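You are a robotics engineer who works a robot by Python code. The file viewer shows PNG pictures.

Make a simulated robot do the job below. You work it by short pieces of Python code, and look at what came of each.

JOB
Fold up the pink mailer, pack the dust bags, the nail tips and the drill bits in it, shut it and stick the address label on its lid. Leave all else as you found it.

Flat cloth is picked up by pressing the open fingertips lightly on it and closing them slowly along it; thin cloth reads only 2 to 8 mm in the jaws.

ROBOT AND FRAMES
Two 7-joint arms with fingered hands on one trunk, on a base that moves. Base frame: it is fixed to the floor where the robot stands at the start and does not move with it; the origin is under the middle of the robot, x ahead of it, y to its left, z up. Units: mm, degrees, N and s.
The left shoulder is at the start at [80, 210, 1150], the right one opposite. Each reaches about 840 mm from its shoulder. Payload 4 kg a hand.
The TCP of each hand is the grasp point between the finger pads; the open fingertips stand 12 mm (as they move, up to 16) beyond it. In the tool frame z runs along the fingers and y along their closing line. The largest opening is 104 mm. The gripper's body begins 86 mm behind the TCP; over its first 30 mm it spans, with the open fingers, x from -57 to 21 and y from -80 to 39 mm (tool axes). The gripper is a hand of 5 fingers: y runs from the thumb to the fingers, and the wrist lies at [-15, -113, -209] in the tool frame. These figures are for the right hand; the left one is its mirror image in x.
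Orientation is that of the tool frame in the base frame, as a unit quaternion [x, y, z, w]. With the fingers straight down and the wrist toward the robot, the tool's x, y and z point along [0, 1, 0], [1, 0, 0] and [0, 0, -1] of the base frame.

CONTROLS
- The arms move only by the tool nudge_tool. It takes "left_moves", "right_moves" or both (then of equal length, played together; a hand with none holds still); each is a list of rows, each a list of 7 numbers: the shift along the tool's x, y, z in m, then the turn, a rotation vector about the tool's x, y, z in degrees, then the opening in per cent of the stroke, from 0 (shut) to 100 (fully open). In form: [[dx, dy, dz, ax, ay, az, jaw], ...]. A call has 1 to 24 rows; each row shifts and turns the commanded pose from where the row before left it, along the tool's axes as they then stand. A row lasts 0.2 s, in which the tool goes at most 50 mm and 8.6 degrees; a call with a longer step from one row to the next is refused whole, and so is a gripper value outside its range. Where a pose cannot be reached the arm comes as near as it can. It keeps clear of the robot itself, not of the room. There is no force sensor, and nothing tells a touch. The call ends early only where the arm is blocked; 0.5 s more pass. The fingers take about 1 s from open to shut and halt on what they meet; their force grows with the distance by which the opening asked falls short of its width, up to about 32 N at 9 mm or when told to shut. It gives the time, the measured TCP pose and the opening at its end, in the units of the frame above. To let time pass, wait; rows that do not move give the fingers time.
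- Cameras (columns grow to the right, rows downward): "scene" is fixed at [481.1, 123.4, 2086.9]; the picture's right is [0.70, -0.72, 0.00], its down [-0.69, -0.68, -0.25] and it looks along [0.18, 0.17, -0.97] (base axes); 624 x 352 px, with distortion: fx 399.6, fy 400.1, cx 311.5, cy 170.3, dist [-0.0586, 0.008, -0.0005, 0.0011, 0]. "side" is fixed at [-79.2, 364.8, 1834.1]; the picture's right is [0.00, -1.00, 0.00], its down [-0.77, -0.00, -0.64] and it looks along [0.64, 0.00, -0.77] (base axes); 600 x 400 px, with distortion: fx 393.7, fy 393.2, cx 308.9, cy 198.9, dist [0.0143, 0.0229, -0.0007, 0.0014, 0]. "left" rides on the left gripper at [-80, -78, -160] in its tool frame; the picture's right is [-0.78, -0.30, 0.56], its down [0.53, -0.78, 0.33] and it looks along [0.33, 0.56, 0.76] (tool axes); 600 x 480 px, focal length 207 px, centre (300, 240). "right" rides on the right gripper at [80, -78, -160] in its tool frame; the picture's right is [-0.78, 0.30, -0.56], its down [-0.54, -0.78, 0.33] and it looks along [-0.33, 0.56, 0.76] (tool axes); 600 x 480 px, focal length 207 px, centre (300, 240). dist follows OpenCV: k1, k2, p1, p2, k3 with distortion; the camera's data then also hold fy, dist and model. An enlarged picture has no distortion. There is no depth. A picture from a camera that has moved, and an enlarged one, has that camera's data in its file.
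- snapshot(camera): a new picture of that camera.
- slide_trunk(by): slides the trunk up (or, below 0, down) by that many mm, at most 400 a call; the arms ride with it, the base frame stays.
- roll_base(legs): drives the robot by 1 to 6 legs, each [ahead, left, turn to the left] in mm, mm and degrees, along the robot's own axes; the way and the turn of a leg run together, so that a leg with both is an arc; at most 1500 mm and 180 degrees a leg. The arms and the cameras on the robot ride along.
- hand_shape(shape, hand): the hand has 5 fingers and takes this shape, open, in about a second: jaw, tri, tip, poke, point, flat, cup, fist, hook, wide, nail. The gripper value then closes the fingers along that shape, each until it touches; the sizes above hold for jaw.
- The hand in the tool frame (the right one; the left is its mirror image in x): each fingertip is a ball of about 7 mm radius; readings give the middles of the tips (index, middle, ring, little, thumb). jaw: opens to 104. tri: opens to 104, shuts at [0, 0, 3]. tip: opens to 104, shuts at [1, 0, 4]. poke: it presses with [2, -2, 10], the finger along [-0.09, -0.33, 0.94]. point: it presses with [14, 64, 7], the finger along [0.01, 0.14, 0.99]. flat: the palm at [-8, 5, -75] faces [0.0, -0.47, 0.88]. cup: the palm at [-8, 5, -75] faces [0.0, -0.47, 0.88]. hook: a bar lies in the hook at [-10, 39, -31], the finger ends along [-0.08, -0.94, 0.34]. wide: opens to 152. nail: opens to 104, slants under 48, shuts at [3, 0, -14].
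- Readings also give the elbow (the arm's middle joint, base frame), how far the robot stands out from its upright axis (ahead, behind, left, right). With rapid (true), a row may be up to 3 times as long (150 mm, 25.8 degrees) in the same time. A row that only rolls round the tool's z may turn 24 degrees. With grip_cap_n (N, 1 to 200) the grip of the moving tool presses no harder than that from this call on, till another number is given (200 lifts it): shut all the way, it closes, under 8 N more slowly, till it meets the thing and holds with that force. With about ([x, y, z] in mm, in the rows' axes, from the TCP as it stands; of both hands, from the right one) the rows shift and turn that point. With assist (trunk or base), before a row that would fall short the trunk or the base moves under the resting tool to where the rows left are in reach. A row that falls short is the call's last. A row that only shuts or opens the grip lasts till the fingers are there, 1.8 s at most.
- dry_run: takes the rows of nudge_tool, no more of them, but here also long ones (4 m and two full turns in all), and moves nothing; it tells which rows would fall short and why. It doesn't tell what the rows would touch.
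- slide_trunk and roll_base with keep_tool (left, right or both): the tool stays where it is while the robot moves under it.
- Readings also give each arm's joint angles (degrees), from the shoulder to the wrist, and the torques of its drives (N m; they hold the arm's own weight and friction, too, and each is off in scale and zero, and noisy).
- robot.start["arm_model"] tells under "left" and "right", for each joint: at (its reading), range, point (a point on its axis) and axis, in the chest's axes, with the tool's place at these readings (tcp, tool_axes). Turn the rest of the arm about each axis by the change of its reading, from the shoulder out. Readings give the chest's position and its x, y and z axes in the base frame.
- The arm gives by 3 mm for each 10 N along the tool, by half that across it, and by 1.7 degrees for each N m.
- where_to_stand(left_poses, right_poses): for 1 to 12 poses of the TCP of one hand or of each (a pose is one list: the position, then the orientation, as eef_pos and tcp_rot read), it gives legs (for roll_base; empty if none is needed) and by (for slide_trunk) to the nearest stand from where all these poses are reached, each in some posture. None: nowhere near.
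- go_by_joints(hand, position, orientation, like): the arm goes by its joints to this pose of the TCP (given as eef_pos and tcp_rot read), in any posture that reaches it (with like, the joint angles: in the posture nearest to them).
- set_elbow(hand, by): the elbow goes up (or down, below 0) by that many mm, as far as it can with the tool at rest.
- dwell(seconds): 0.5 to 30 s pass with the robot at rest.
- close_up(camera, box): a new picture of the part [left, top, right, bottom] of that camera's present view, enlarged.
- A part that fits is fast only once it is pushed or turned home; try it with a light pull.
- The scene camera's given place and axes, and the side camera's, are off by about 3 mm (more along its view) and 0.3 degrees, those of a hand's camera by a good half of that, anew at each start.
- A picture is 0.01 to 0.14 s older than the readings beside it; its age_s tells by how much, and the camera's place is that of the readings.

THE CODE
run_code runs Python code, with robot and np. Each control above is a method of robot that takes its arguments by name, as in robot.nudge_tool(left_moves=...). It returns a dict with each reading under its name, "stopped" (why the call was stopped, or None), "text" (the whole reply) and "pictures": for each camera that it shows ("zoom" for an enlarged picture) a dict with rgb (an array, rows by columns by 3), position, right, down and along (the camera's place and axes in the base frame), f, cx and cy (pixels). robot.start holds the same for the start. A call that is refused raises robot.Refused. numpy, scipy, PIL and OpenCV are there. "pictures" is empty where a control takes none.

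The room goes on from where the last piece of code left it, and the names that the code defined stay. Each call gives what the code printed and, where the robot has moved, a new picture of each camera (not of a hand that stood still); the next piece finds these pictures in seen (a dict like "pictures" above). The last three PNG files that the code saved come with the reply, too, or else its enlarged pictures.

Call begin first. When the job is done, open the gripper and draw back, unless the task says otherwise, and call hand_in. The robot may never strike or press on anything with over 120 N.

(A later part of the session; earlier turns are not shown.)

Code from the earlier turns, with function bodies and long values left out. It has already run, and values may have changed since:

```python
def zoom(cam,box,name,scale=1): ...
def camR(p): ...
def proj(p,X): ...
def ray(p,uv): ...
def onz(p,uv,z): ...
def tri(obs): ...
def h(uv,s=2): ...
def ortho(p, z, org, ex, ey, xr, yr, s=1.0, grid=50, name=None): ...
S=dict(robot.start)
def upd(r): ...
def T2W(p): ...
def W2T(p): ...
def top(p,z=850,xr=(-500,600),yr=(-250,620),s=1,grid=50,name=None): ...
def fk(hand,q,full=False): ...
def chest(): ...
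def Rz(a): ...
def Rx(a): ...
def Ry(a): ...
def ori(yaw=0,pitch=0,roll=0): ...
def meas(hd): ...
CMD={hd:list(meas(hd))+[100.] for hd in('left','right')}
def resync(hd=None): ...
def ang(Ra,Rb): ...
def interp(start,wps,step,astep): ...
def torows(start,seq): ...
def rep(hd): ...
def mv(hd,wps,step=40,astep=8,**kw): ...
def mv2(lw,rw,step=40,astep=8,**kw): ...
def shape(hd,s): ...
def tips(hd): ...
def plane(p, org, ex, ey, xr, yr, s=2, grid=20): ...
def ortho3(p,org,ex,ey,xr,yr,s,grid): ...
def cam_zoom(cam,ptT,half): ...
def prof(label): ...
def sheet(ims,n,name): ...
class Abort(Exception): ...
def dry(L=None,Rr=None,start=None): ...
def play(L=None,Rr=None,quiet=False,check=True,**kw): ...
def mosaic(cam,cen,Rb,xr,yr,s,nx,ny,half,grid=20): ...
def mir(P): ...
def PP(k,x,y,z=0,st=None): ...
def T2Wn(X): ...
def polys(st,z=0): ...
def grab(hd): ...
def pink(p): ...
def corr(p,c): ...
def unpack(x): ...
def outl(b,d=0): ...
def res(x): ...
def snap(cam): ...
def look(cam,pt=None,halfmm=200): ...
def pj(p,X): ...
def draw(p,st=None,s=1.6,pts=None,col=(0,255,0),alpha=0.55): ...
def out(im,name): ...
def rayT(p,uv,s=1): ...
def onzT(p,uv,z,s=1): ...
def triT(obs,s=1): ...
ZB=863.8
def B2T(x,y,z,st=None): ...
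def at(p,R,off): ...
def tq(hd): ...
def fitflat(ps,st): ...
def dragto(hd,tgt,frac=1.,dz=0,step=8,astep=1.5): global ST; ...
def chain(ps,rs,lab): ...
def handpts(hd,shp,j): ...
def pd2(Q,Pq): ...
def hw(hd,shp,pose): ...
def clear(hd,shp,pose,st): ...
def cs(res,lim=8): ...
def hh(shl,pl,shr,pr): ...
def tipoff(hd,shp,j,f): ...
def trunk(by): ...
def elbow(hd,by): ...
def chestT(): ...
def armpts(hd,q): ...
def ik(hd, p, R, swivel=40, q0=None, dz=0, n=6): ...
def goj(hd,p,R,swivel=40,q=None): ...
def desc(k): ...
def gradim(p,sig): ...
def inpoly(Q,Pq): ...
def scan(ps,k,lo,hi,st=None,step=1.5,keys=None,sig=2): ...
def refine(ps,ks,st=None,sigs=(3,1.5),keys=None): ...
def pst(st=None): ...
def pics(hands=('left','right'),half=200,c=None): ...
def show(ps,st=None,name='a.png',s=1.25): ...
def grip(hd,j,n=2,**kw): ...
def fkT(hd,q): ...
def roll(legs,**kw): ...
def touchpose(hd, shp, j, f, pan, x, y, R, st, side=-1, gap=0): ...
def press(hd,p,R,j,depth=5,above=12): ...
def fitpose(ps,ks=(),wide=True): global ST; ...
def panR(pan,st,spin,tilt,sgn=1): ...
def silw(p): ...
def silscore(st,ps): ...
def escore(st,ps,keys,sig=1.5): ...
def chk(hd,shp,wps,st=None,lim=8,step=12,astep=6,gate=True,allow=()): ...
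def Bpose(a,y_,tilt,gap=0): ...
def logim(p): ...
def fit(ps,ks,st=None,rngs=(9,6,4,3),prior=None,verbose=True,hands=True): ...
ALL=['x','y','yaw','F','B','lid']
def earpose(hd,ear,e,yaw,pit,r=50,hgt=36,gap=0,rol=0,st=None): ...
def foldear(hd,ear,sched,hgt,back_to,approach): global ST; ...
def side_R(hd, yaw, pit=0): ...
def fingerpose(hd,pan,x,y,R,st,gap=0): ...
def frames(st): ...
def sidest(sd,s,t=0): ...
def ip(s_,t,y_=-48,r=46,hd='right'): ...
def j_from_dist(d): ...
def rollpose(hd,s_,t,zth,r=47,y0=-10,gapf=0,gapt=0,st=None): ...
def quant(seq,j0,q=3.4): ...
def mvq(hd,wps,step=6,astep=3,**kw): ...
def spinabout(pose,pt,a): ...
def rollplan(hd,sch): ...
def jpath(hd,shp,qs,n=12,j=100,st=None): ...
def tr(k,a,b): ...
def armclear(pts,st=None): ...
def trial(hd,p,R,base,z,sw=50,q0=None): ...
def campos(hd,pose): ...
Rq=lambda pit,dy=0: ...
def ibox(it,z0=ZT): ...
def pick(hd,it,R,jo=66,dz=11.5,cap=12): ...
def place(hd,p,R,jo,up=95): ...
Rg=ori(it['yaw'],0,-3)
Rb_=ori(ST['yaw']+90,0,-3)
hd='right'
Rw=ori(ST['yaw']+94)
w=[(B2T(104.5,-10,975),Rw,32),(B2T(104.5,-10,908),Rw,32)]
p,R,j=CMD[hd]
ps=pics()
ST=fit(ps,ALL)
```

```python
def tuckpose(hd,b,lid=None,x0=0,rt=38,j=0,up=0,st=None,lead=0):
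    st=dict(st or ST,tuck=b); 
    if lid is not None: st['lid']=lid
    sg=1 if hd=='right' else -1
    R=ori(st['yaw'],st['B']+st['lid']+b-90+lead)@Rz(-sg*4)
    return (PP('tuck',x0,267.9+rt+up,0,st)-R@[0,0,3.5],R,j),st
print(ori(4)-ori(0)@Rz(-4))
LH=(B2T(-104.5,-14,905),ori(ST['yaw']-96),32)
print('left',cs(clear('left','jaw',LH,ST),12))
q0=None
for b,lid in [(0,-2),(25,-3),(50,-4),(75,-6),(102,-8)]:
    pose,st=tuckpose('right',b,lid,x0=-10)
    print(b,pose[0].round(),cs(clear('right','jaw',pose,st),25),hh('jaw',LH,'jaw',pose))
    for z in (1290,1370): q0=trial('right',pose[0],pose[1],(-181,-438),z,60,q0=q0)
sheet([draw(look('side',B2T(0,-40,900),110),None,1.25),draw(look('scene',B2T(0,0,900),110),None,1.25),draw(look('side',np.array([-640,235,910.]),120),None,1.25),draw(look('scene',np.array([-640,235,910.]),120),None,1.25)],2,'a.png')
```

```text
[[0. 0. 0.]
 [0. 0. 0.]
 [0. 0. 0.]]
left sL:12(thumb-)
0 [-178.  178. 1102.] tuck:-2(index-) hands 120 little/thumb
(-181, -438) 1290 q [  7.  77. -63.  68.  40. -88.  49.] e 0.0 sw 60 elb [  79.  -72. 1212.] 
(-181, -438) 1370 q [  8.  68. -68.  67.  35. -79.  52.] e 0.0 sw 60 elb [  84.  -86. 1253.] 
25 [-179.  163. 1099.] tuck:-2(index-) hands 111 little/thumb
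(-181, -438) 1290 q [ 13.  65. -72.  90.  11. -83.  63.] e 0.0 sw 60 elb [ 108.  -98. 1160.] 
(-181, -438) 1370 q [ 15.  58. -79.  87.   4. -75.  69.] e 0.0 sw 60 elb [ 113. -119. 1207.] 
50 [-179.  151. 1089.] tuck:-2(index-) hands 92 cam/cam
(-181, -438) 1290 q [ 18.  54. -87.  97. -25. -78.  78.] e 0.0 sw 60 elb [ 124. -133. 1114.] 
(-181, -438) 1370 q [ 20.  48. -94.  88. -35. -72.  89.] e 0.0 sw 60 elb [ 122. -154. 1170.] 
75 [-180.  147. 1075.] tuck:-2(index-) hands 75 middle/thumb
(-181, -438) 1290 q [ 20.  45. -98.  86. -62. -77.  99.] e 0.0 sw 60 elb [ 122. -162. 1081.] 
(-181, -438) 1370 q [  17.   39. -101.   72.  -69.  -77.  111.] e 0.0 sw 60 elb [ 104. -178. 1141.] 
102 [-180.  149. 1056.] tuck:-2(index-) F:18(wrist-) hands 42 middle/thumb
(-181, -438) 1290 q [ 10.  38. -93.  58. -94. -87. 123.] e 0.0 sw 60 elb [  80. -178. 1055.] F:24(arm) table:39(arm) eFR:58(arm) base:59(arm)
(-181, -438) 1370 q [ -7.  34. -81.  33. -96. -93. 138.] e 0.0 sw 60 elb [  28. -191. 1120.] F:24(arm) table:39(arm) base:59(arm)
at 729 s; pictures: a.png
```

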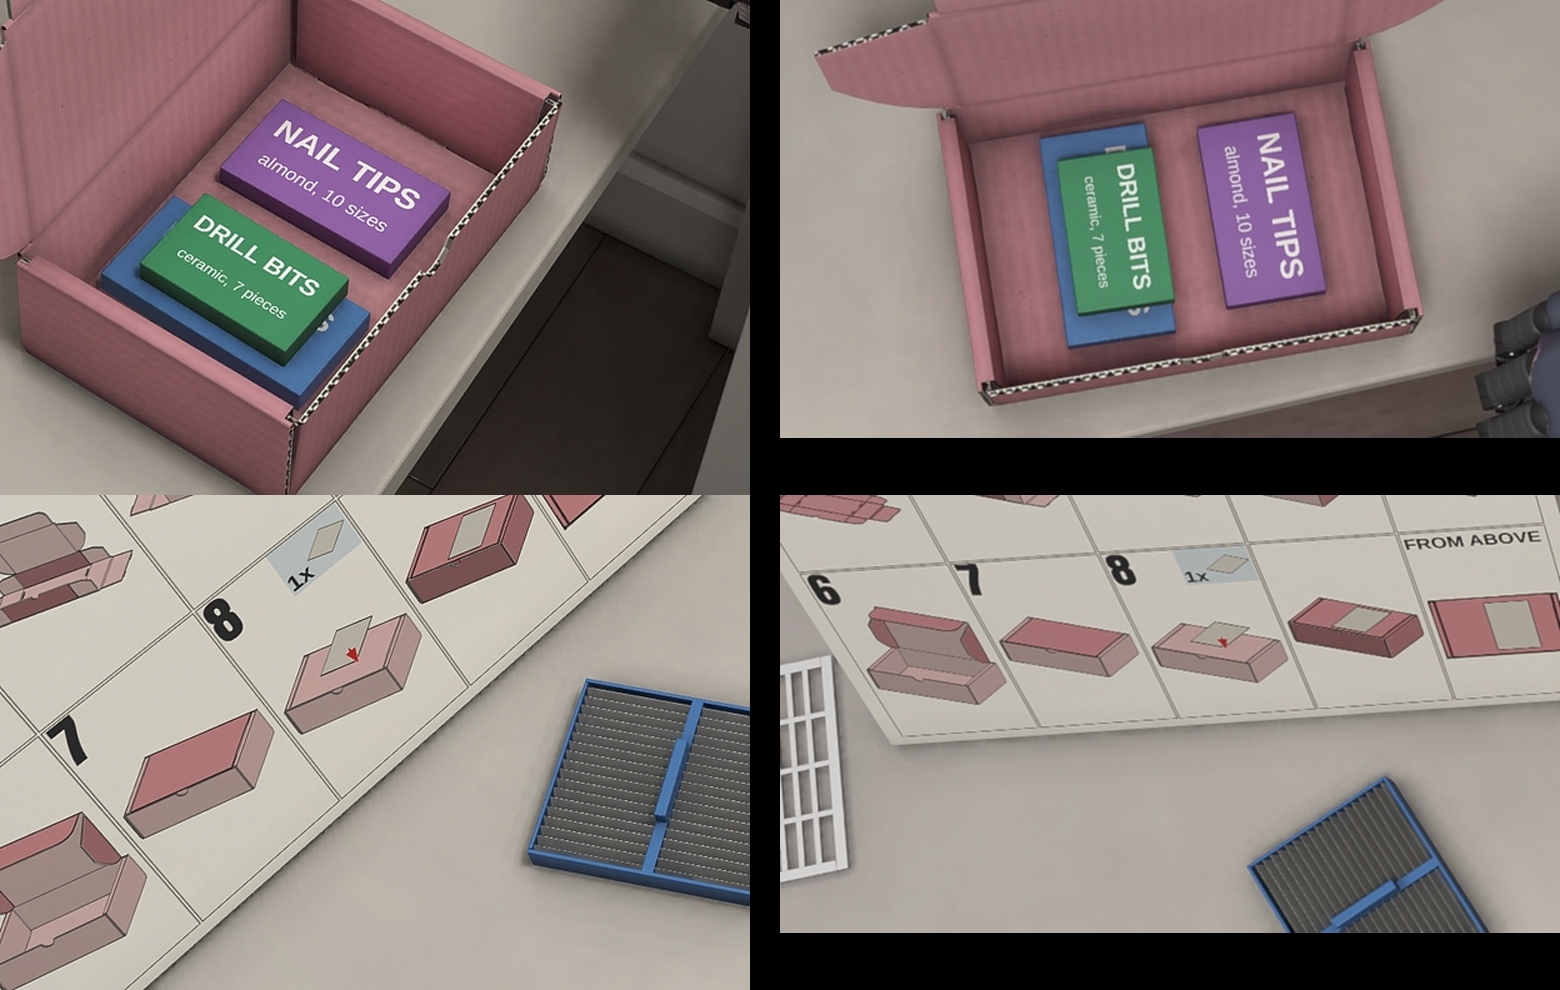

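```python
ST['F']=84
trunk(35)
hd='left'
w=[([-450,20,1060],ori(-85),32),(LH[0]+[0,0,90],LH[1],32),LH]
chk(hd,'jaw',w,lim=14)
mv(hd,w[:2],step=35); mv(hd,w[2:],step=20)
grip(hd,0,2,grip_cap_n=25)
hd='right'
ps=pics(); ST=fit(ps,ALL+['tuck'])
pose,st=tuckpose(hd,ST['tuck'],x0=-10,j=36)
w=[([-20,20,1130],ori(45),36),(pose[0]+[20,-10,65],ori(10,-3),36),(pose[0]+[0,0,45],pose[1],36)]
chk(hd,'jaw',w,lim=20)
mv(hd,w,step=30)
print(W2T(S['right_elbow']))
ps=pics(c=B2T(0,50,1020)); ST=fit(ps,ALL+['tuck']); show(ps,ST)
```

```text
left: at [-649.8 -140.6 1096.3] err [-0.9  0.   0.6] aerr 0.2 open 37.2 q [106.1, 82.4, -86.9, 86.1, 119.2, -89.5, -85.3]
 right: at [ -13.3  -58.6 1036.6] err [-1.3 -0.9 -1.9] aerr 0.0 open 32.2 q [67.1, 62.2, -86.4, 103.7, 95.8, -80.8, -60.8]
left path clear: sL:11(thumb-) pL:12(thumb+) iL:13(index-)
 left: at [-275.1   90.   994.7] err [ 2.2  1.6 -0.3] aerr 0.1 open 33.7 q [31.1, 72.9, -90.6, 62.0, 111.2, -69.6, -76.7]
 left: at [-274.7   87.4  904.8] err [ 2.5 -1.  -0.2] aerr 0.1 open 33.7 q [27.3, 63.7, -91.9, 51.3, 109.0, -65.1, -86.6]
left opening 3.9 [[-6.1, 9.3, 3.9], [12.6, 6.6, 2.8], [27.4, 6.0, 0.5], [43.4, 5.3, -11.8], [-0.2, -11.1, 3.9]]
{'x': -171.5, 'y': 96.6, 'yaw': -1.8, 'F': 85.3, 'B': 86.9, 'lid': -0.4, 'tuck': 0.8} n 825 med 0.51
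right path clear: 
 right: at [-179.7  177.3 1145.5] err [-0.8 -1.3 -1.5] aerr 0.2 open 36.0 q [10.9, 86.4, -77.8, 70.4, 53.7, -80.5, 56.7]
[ 102.8  -64.4 1307.1]
{'x': -172.6, 'y': 102.1, 'yaw': 1.2, 'F': 87.7, 'B': 86.5, 'lid': 0.4, 'tuck': 0.4} n 907 med 0.56
at 740 s; pictures: scene, right, left, side, a.png
```

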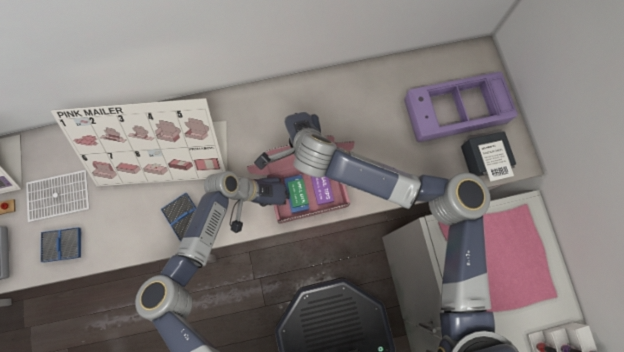

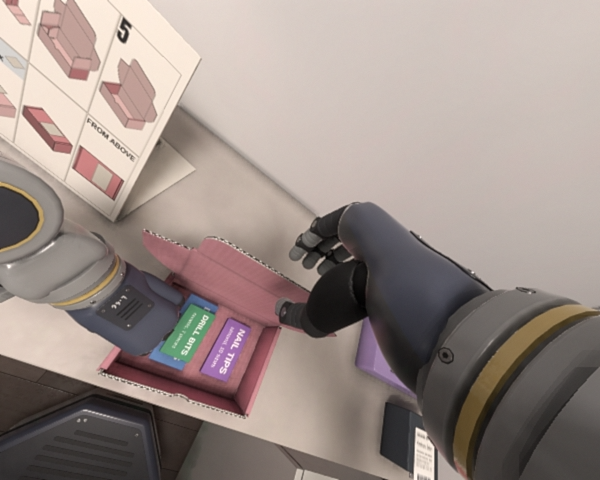

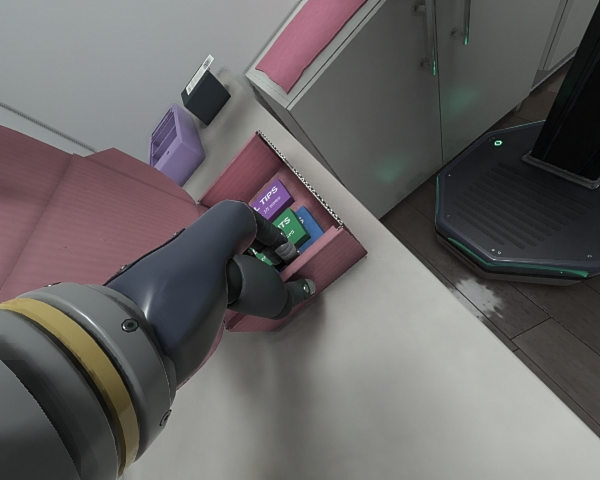

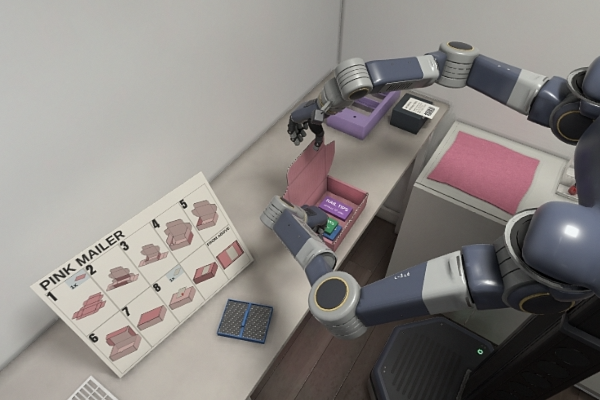

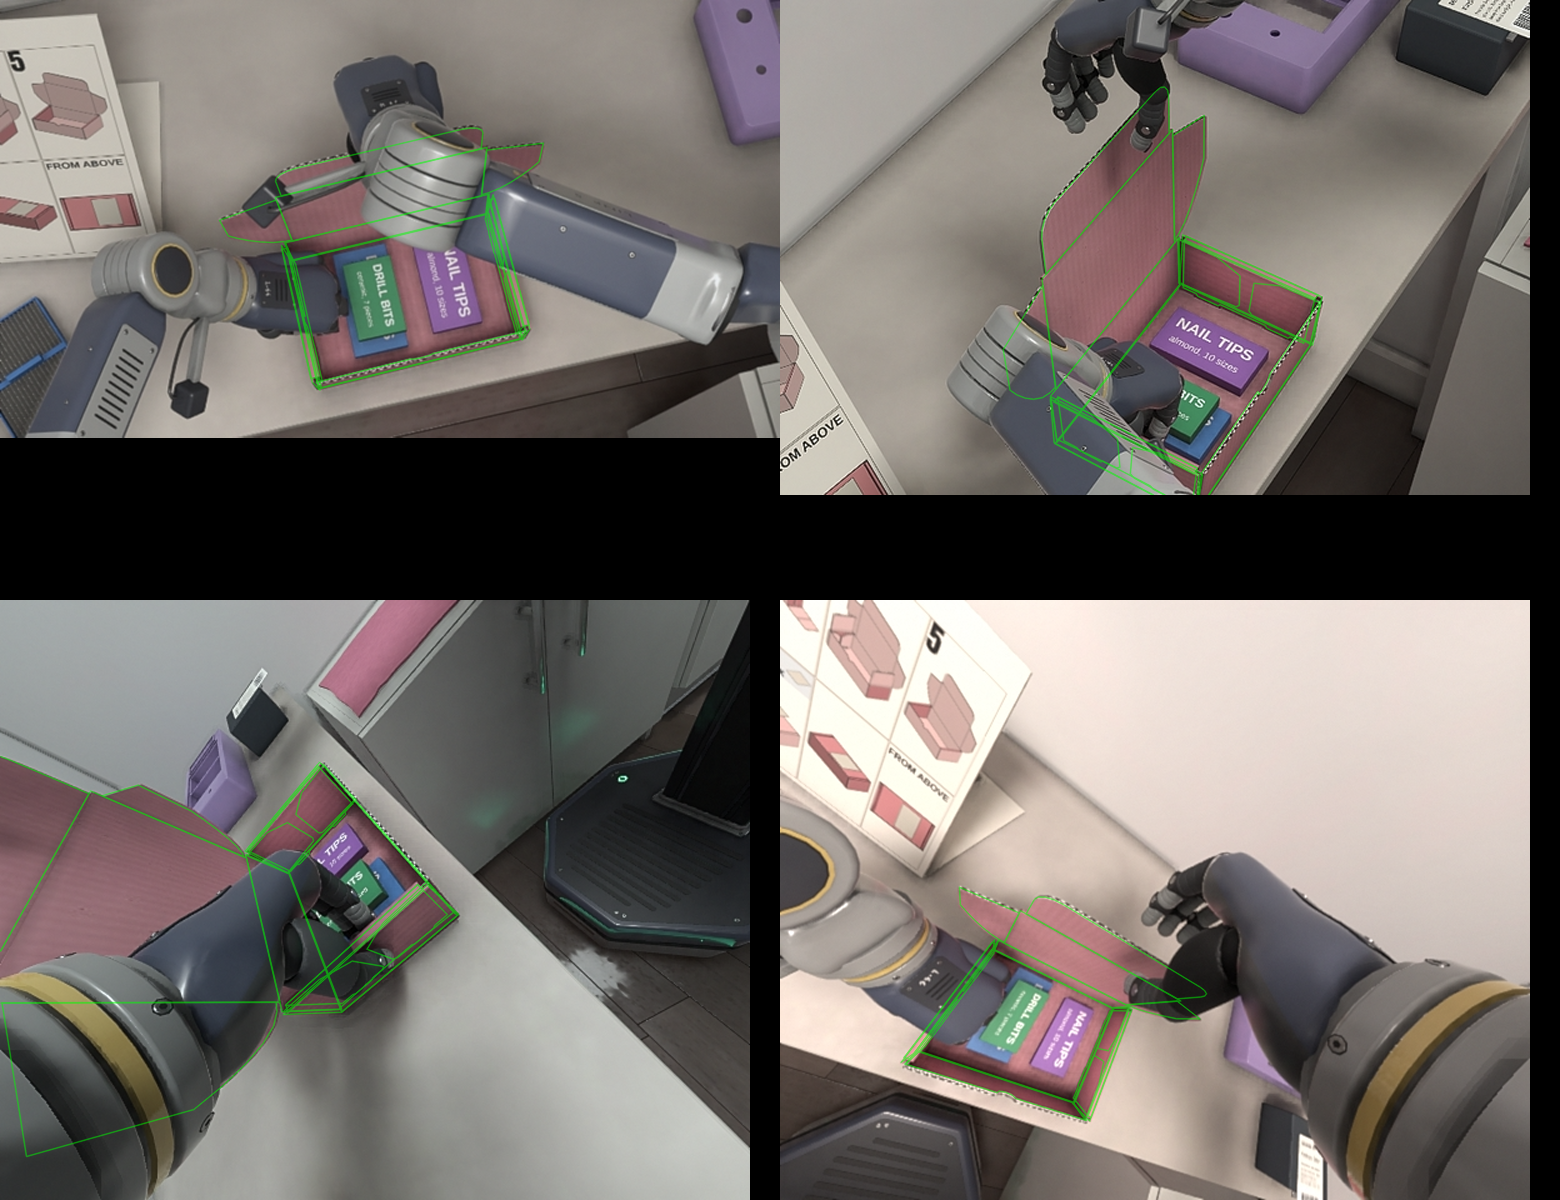

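```python
hd='right'
pose,st=tuckpose(hd,ST['tuck'],x0=-10,j=36)
mv(hd,[(pose[0]+[0,0,30],pose[1],36)],step=15,quiet=True)
ps=pics(c=B2T(0,50,1020)); ST=fit(ps,ALL+['tuck'])
pose,st=tuckpose(hd,ST['tuck'],x0=-10,j=36)
mv(hd,[pose],step=12)
grip(hd,0,5,grip_cap_n=15)
ps=pics(c=B2T(0,50,1020)); ST=fit(ps,ALL+['tuck']); show(ps,ST)
Rt,tt=frames(ST)['tuck']; print(((tips(hd)-tt)@Rt).round(1))
```

```text
{'x': -172.4, 'y': 102.6, 'yaw': 1.4, 'F': 88.1, 'B': 86.8, 'lid': 0.2, 'tuck': 0.2} n 1000 med 0.75
 right: at [-186.   181.6 1100.5] err [-1.5 -1.6 -1.6] aerr 0.2 open 36.0 q [10.8, 81.7, -80.9, 68.8, 51.5, -74.3, 54.5]
right opening 0.0 [[7.1, 3.2, 4.3], [-10.3, 3.1, 2.4], [-27.2, 1.4, 1.4], [-42.0, 1.8, -11.9], [0.2, -9.1, 3.1]]
{'x': -172.6, 'y': 100.9, 'yaw': 0.2, 'F': 87.4, 'B': 86.8, 'lid': 1.4, 'tuck': 0.2} n 990 med 0.72
[[-20.3 303.9  -6.3]
 [ -3.  305.9  -7.8]
 [ 14.  306.9  -7.6]
 [ 28.7 320.2  -9.6]
 [-12.3 305.4   5.3]]
at 744 s; pictures: scene, right, side, a.png
```

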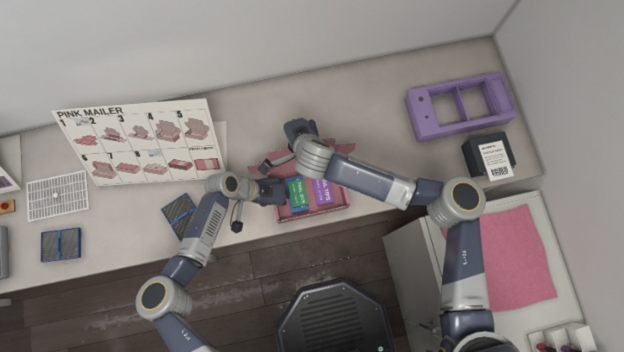

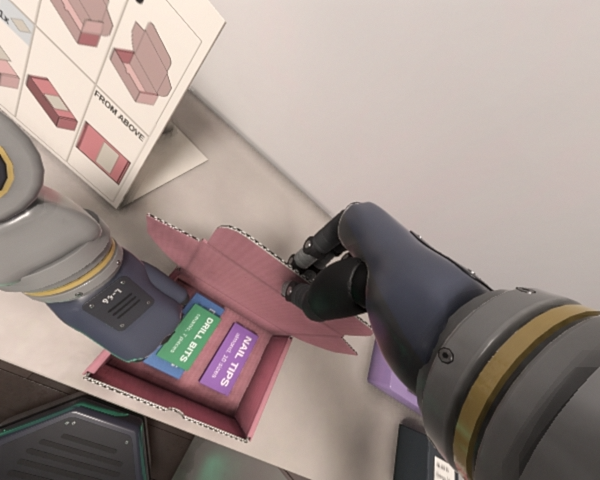

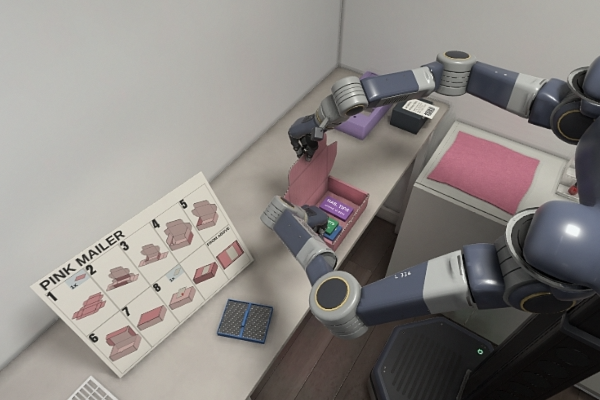

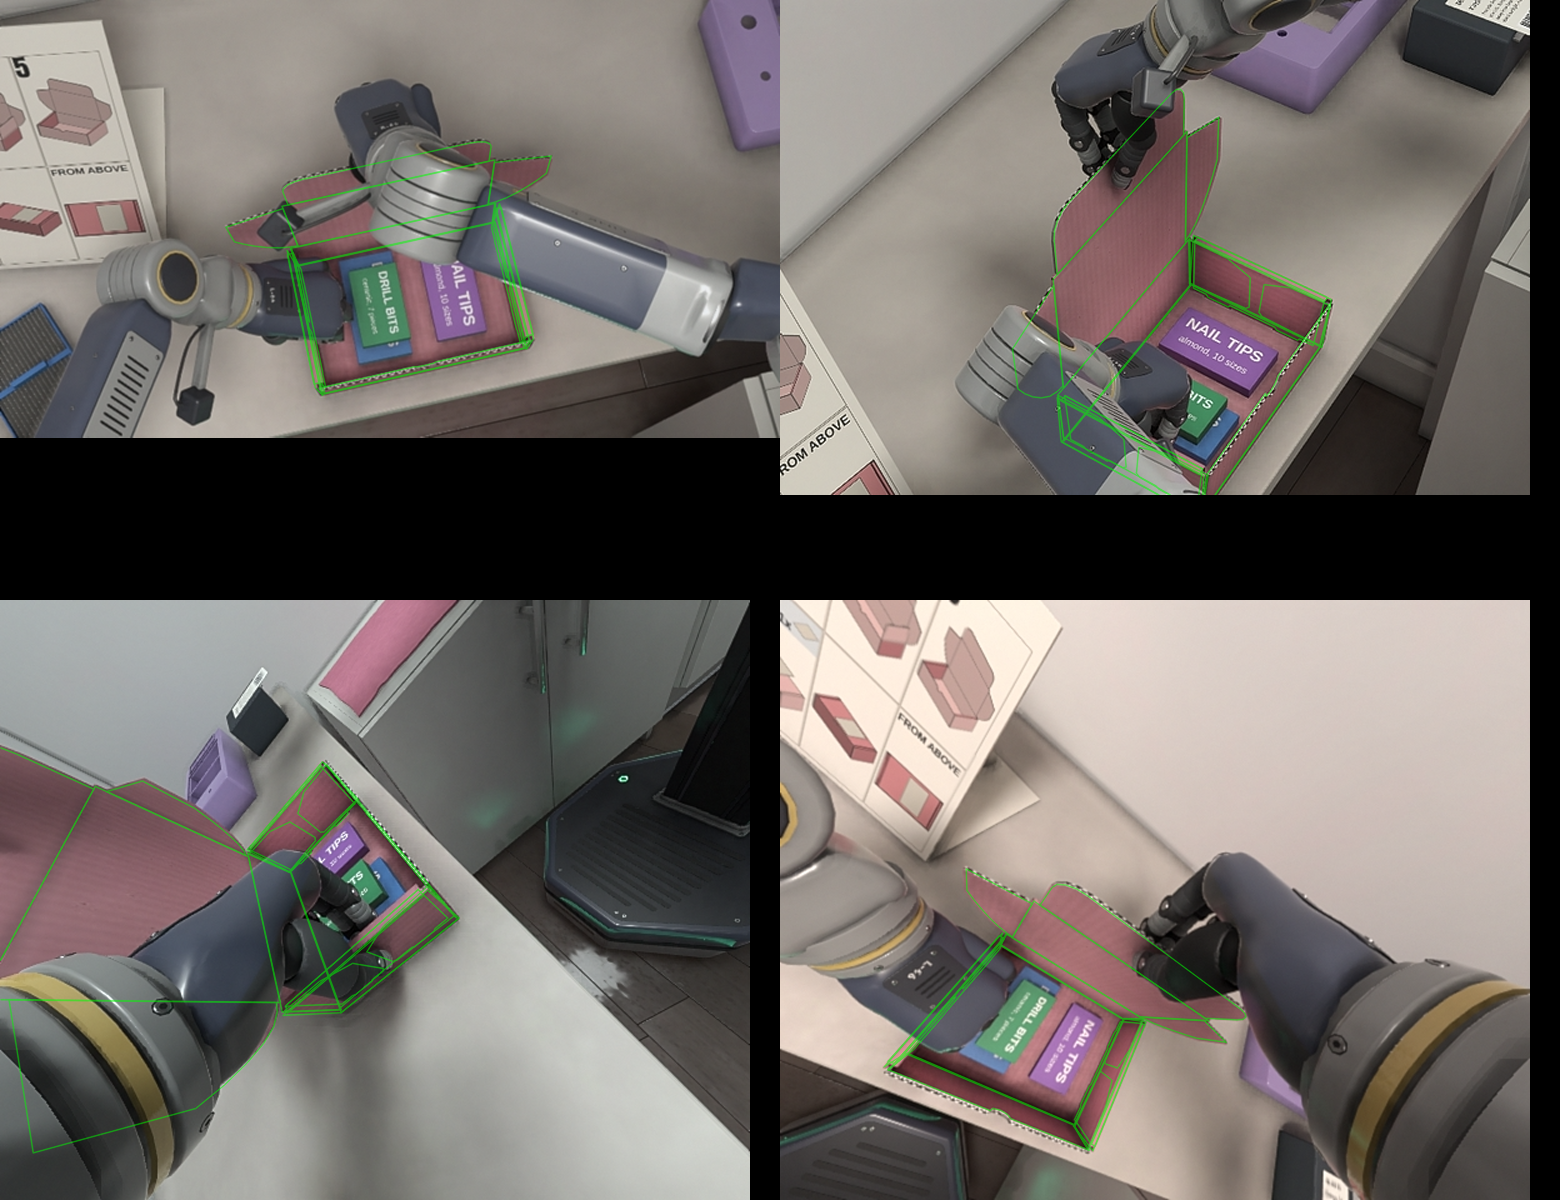

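```python
def carry(pose,pan,st1,st2):
    R1,t1=frames(st1)[pan]; R2,t2=frames(st2)[pan]; D=R2@R1.T
    return (D@(pose[0]-t1)+t2,D@pose[1],pose[2])
hd='right'
G0=(CMD[hd][0].copy(),CMD[hd][1].copy(),0); SG=dict(ST)
tp=lambda b,l: carry(G0,'tuck',SG,dict(SG,tuck=b,lid=l))
mv(hd,[tp(b,l) for b,l in [(10,0.5),(20,0),(30,-1),(40,-2),(50,-3)]],step=8,astep=4)
ps=pics(c=B2T(0,50,1020)); ST=fit(ps,ALL+['tuck'],dict(ST,tuck=48,lid=-2)); show(ps,ST)
Rt,tt=frames(ST)['tuck']; print(((tips(hd)-tt)@Rt).round(1)); print(W2T(S['right_elbow']))
```

```text
right: at [-186.   160.3 1097.1] err [-1.7 -2.1  4. ] aerr 0.2 open 0.0 q [18.8, 68.7, -104.0, 94.1, -14.9, -75.5, 95.9]
{'x': -172.2, 'y': 101.2, 'yaw': 0.9, 'F': 85.7, 'B': 86.2, 'lid': 2.3, 'tuck': 30.3} n 763 med 0.67
[[-20.2 304.6  -6.6]
 [ -2.8 306.9  -7.4]
 [ 14.9 309.   -7.1]
 [ 28.7 321.5  -7.4]
 [-11.8 303.3   5.6]]
[ 141.3  -97.1 1228.4]
at 748 s; pictures: scene, right, side, a.png
```

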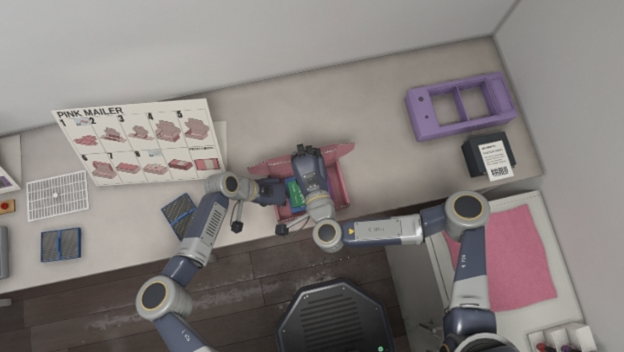

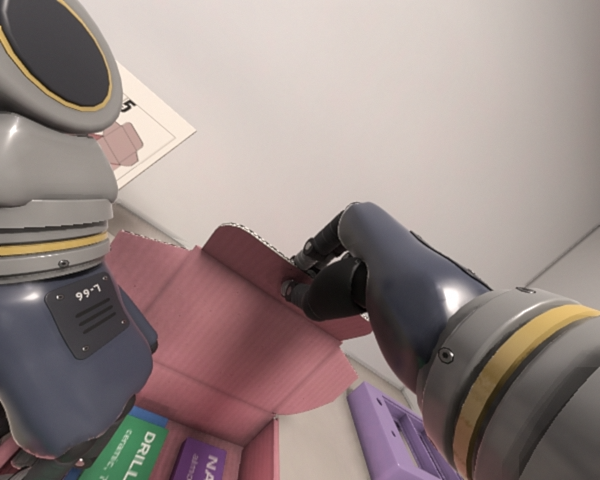

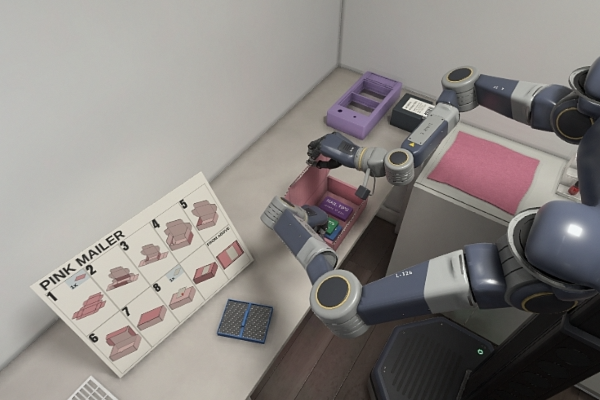

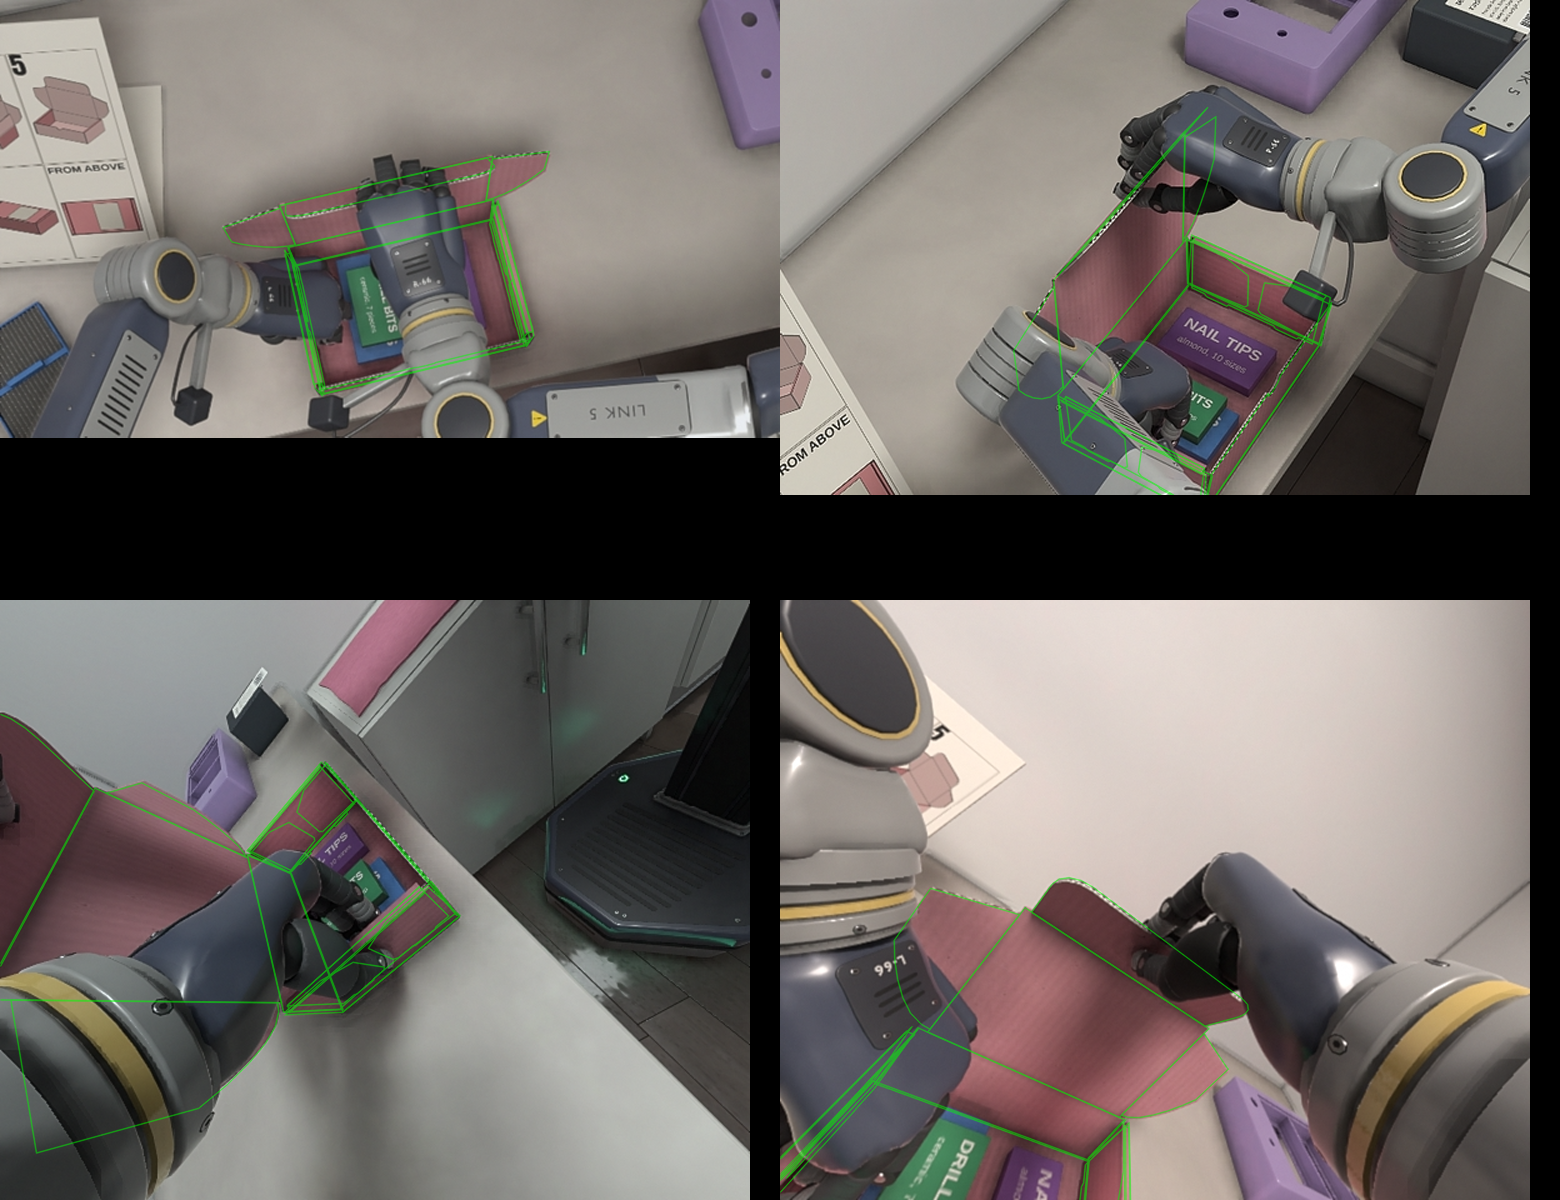

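```python
mv(hd,[tp(b,l) for b,l in [(60,-3.5),(70,-4),(80,-4.5)]],step=8,astep=4)
ps=pics(c=B2T(0,50,1020)); st=dict(ST,lid=0); st['tuck']=scan(ps,'tuck',30,100,st); ST=fit(ps,ALL+['tuck'],st); show(ps,ST)
Rt,tt=frames(ST)['tuck']; print(((tips(hd)-tt)@Rt).round(1)); print(W2T(S['right_elbow']),tq(hd))
```

```text
right: at [-185.7  150.8 1078.4] err [-1.3 -2.4  1.9] aerr 0.5 open 0.0 q [14.0, 58.6, -118.5, 78.7, -51.8, -88.8, 117.0]
{'x': -172.2, 'y': 101.1, 'yaw': 0.9, 'F': 85.7, 'B': 86.8, 'lid': -2.4, 'tuck': 71.6} n 769 med 0.54
[[-20.  304.2  -6.7]
 [ -3.3 306.7  -6.9]
 [ 16.1 308.2  -5.6]
 [ 29.3 322.2  -9.1]
 [-11.9 304.4   5.9]]
[ 105.8 -106.1 1182.3] [-0.58, 6.97, 2.52, 2.27, -0.02, -0.05, -0.04]
at 750 s; pictures: scene, right, side, a.png
```

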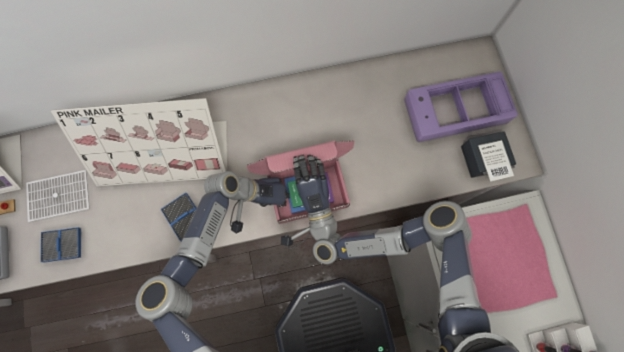

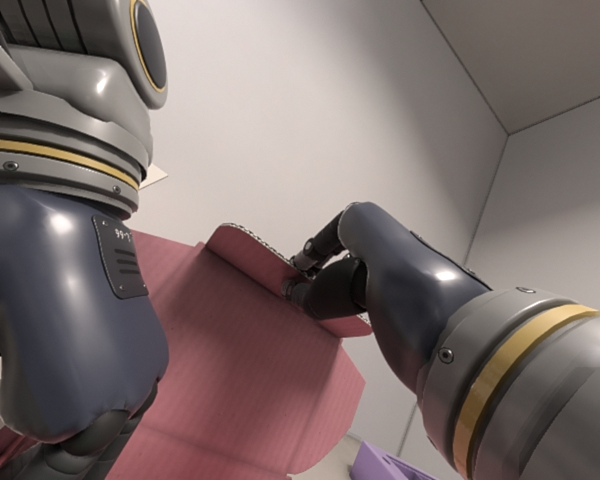

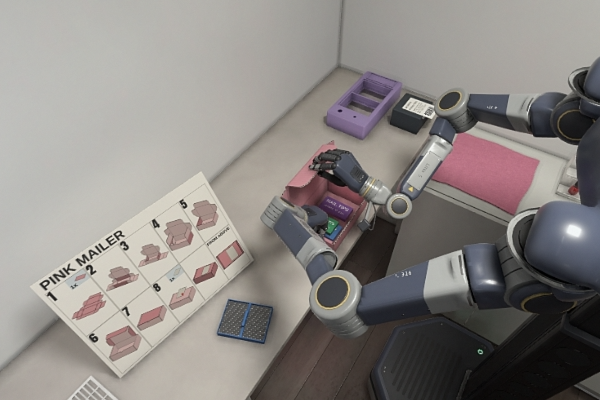

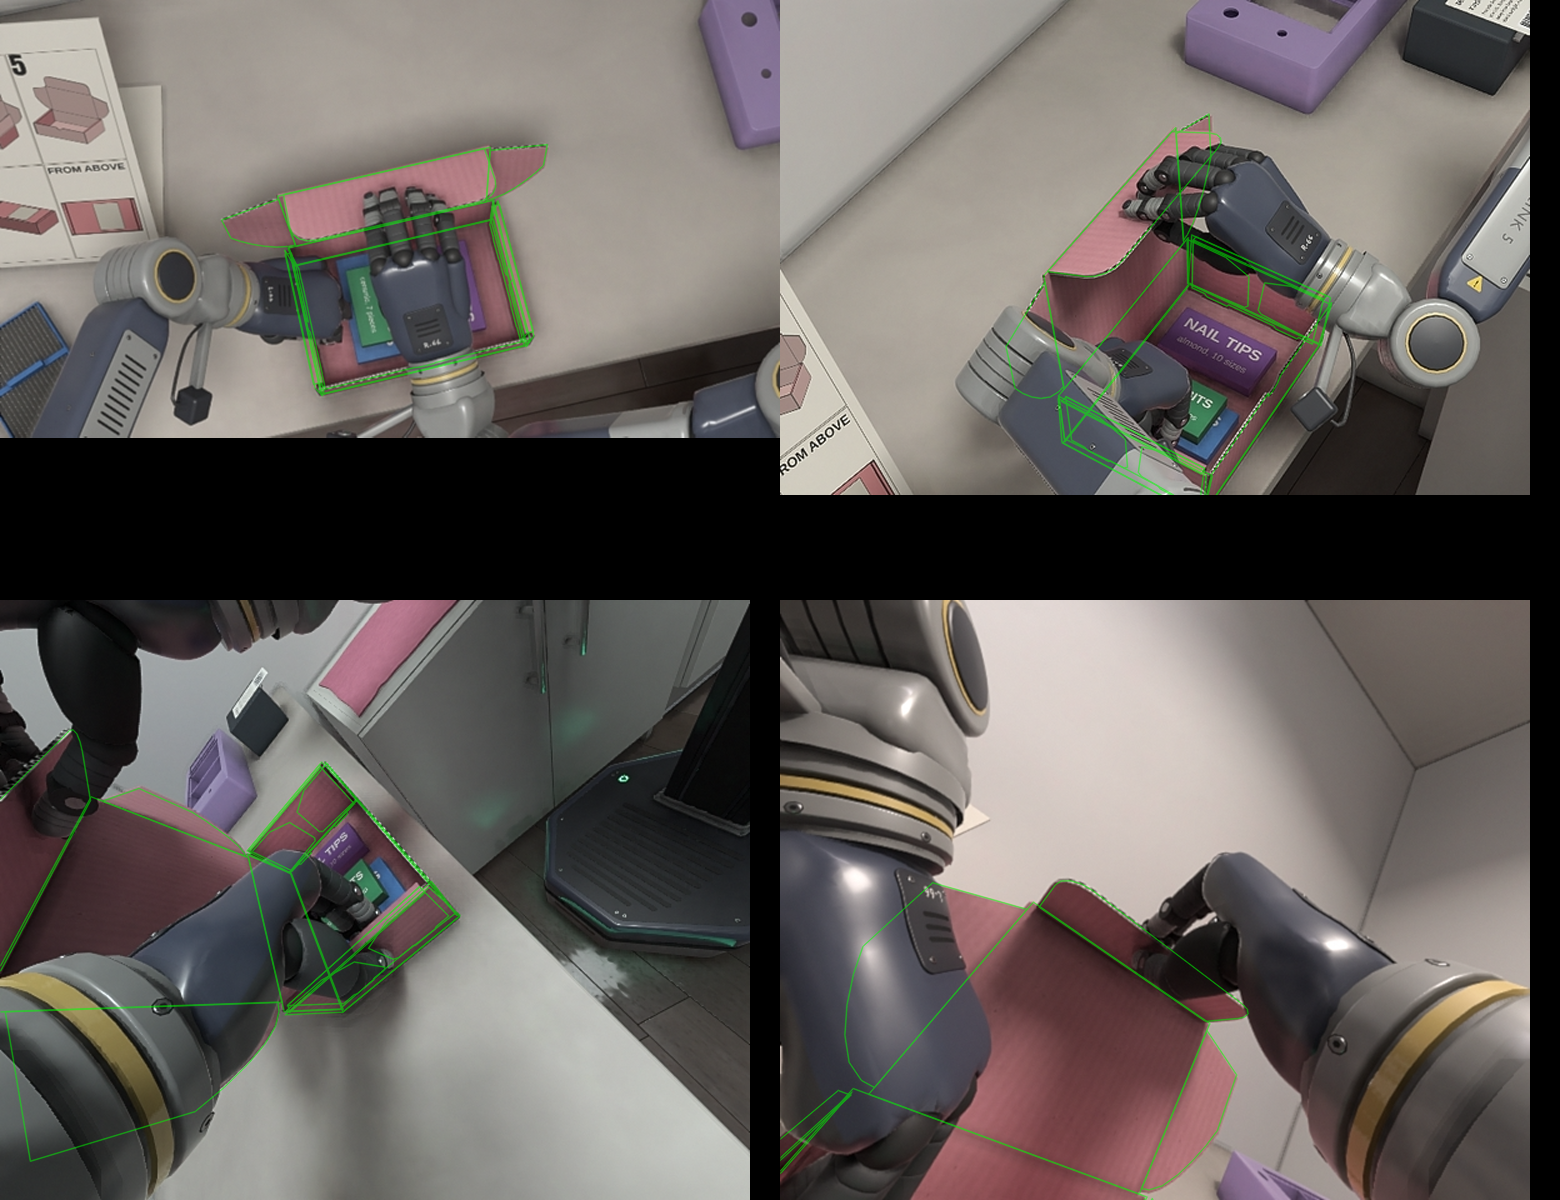

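```python
a=tp(90,-5); b_=tp(101,-5.5); b_=(b_[0],tp(95,-5.5)[1],0)
chk(hd,'jaw',[a,b_],dict(ST,tuck=95,lid=-5),lim=30); print(hh('jaw',CMD['left'],'jaw',b_))
mv(hd,[a,b_],step=8,astep=4)
ps=pics(c=B2T(0,50,1020)); st=dict(ST,lid=-4); st['tuck']=scan(ps,'tuck',70,115,st); st=fit(ps,['lid','tuck'],st); show(ps,st,'b.png')
mv(hd,[tp(b,l) for b,l in [(90,-4),(80,-3),(70,-2),(60,-1.5)]],step=8,astep=4)
ps=pics(c=B2T(0,50,1020)); st=dict(ST,lid=-1); st['tuck']=scan(ps,'tuck',30,100,st); ST=fit(ps,ALL+['tuck'],st); show(ps,ST)
```

```text
right path clear: tuck:-8(thumb+) lid:28(index+)
hands 50 middle/thumb
 right: at [-184.7  149.6 1063.4] err [-0.4 -2.5  1.3] aerr 0.4 open 0.0 q [6.5, 53.1, -120.8, 60.9, -61.8, -97.8, 127.5]
{'lid': -3.5, 'tuck': 96.5} n 709 med 0.52
 right: at [-185.2  151.7 1087.5] err [-0.8 -1.2 -0.2] aerr 0.4 open 0.0 q [18.3, 63.9, -111.5, 91.3, -32.8, -80.5, 104.5]
{'x': -171.9, 'y': 100.9, 'yaw': 0.6, 'F': 85.9, 'B': 87.0, 'lid': -1.1, 'tuck': 59.2} n 823 med 0.7
at 754 s; pictures: scene, right, side, b.png, a.png
```

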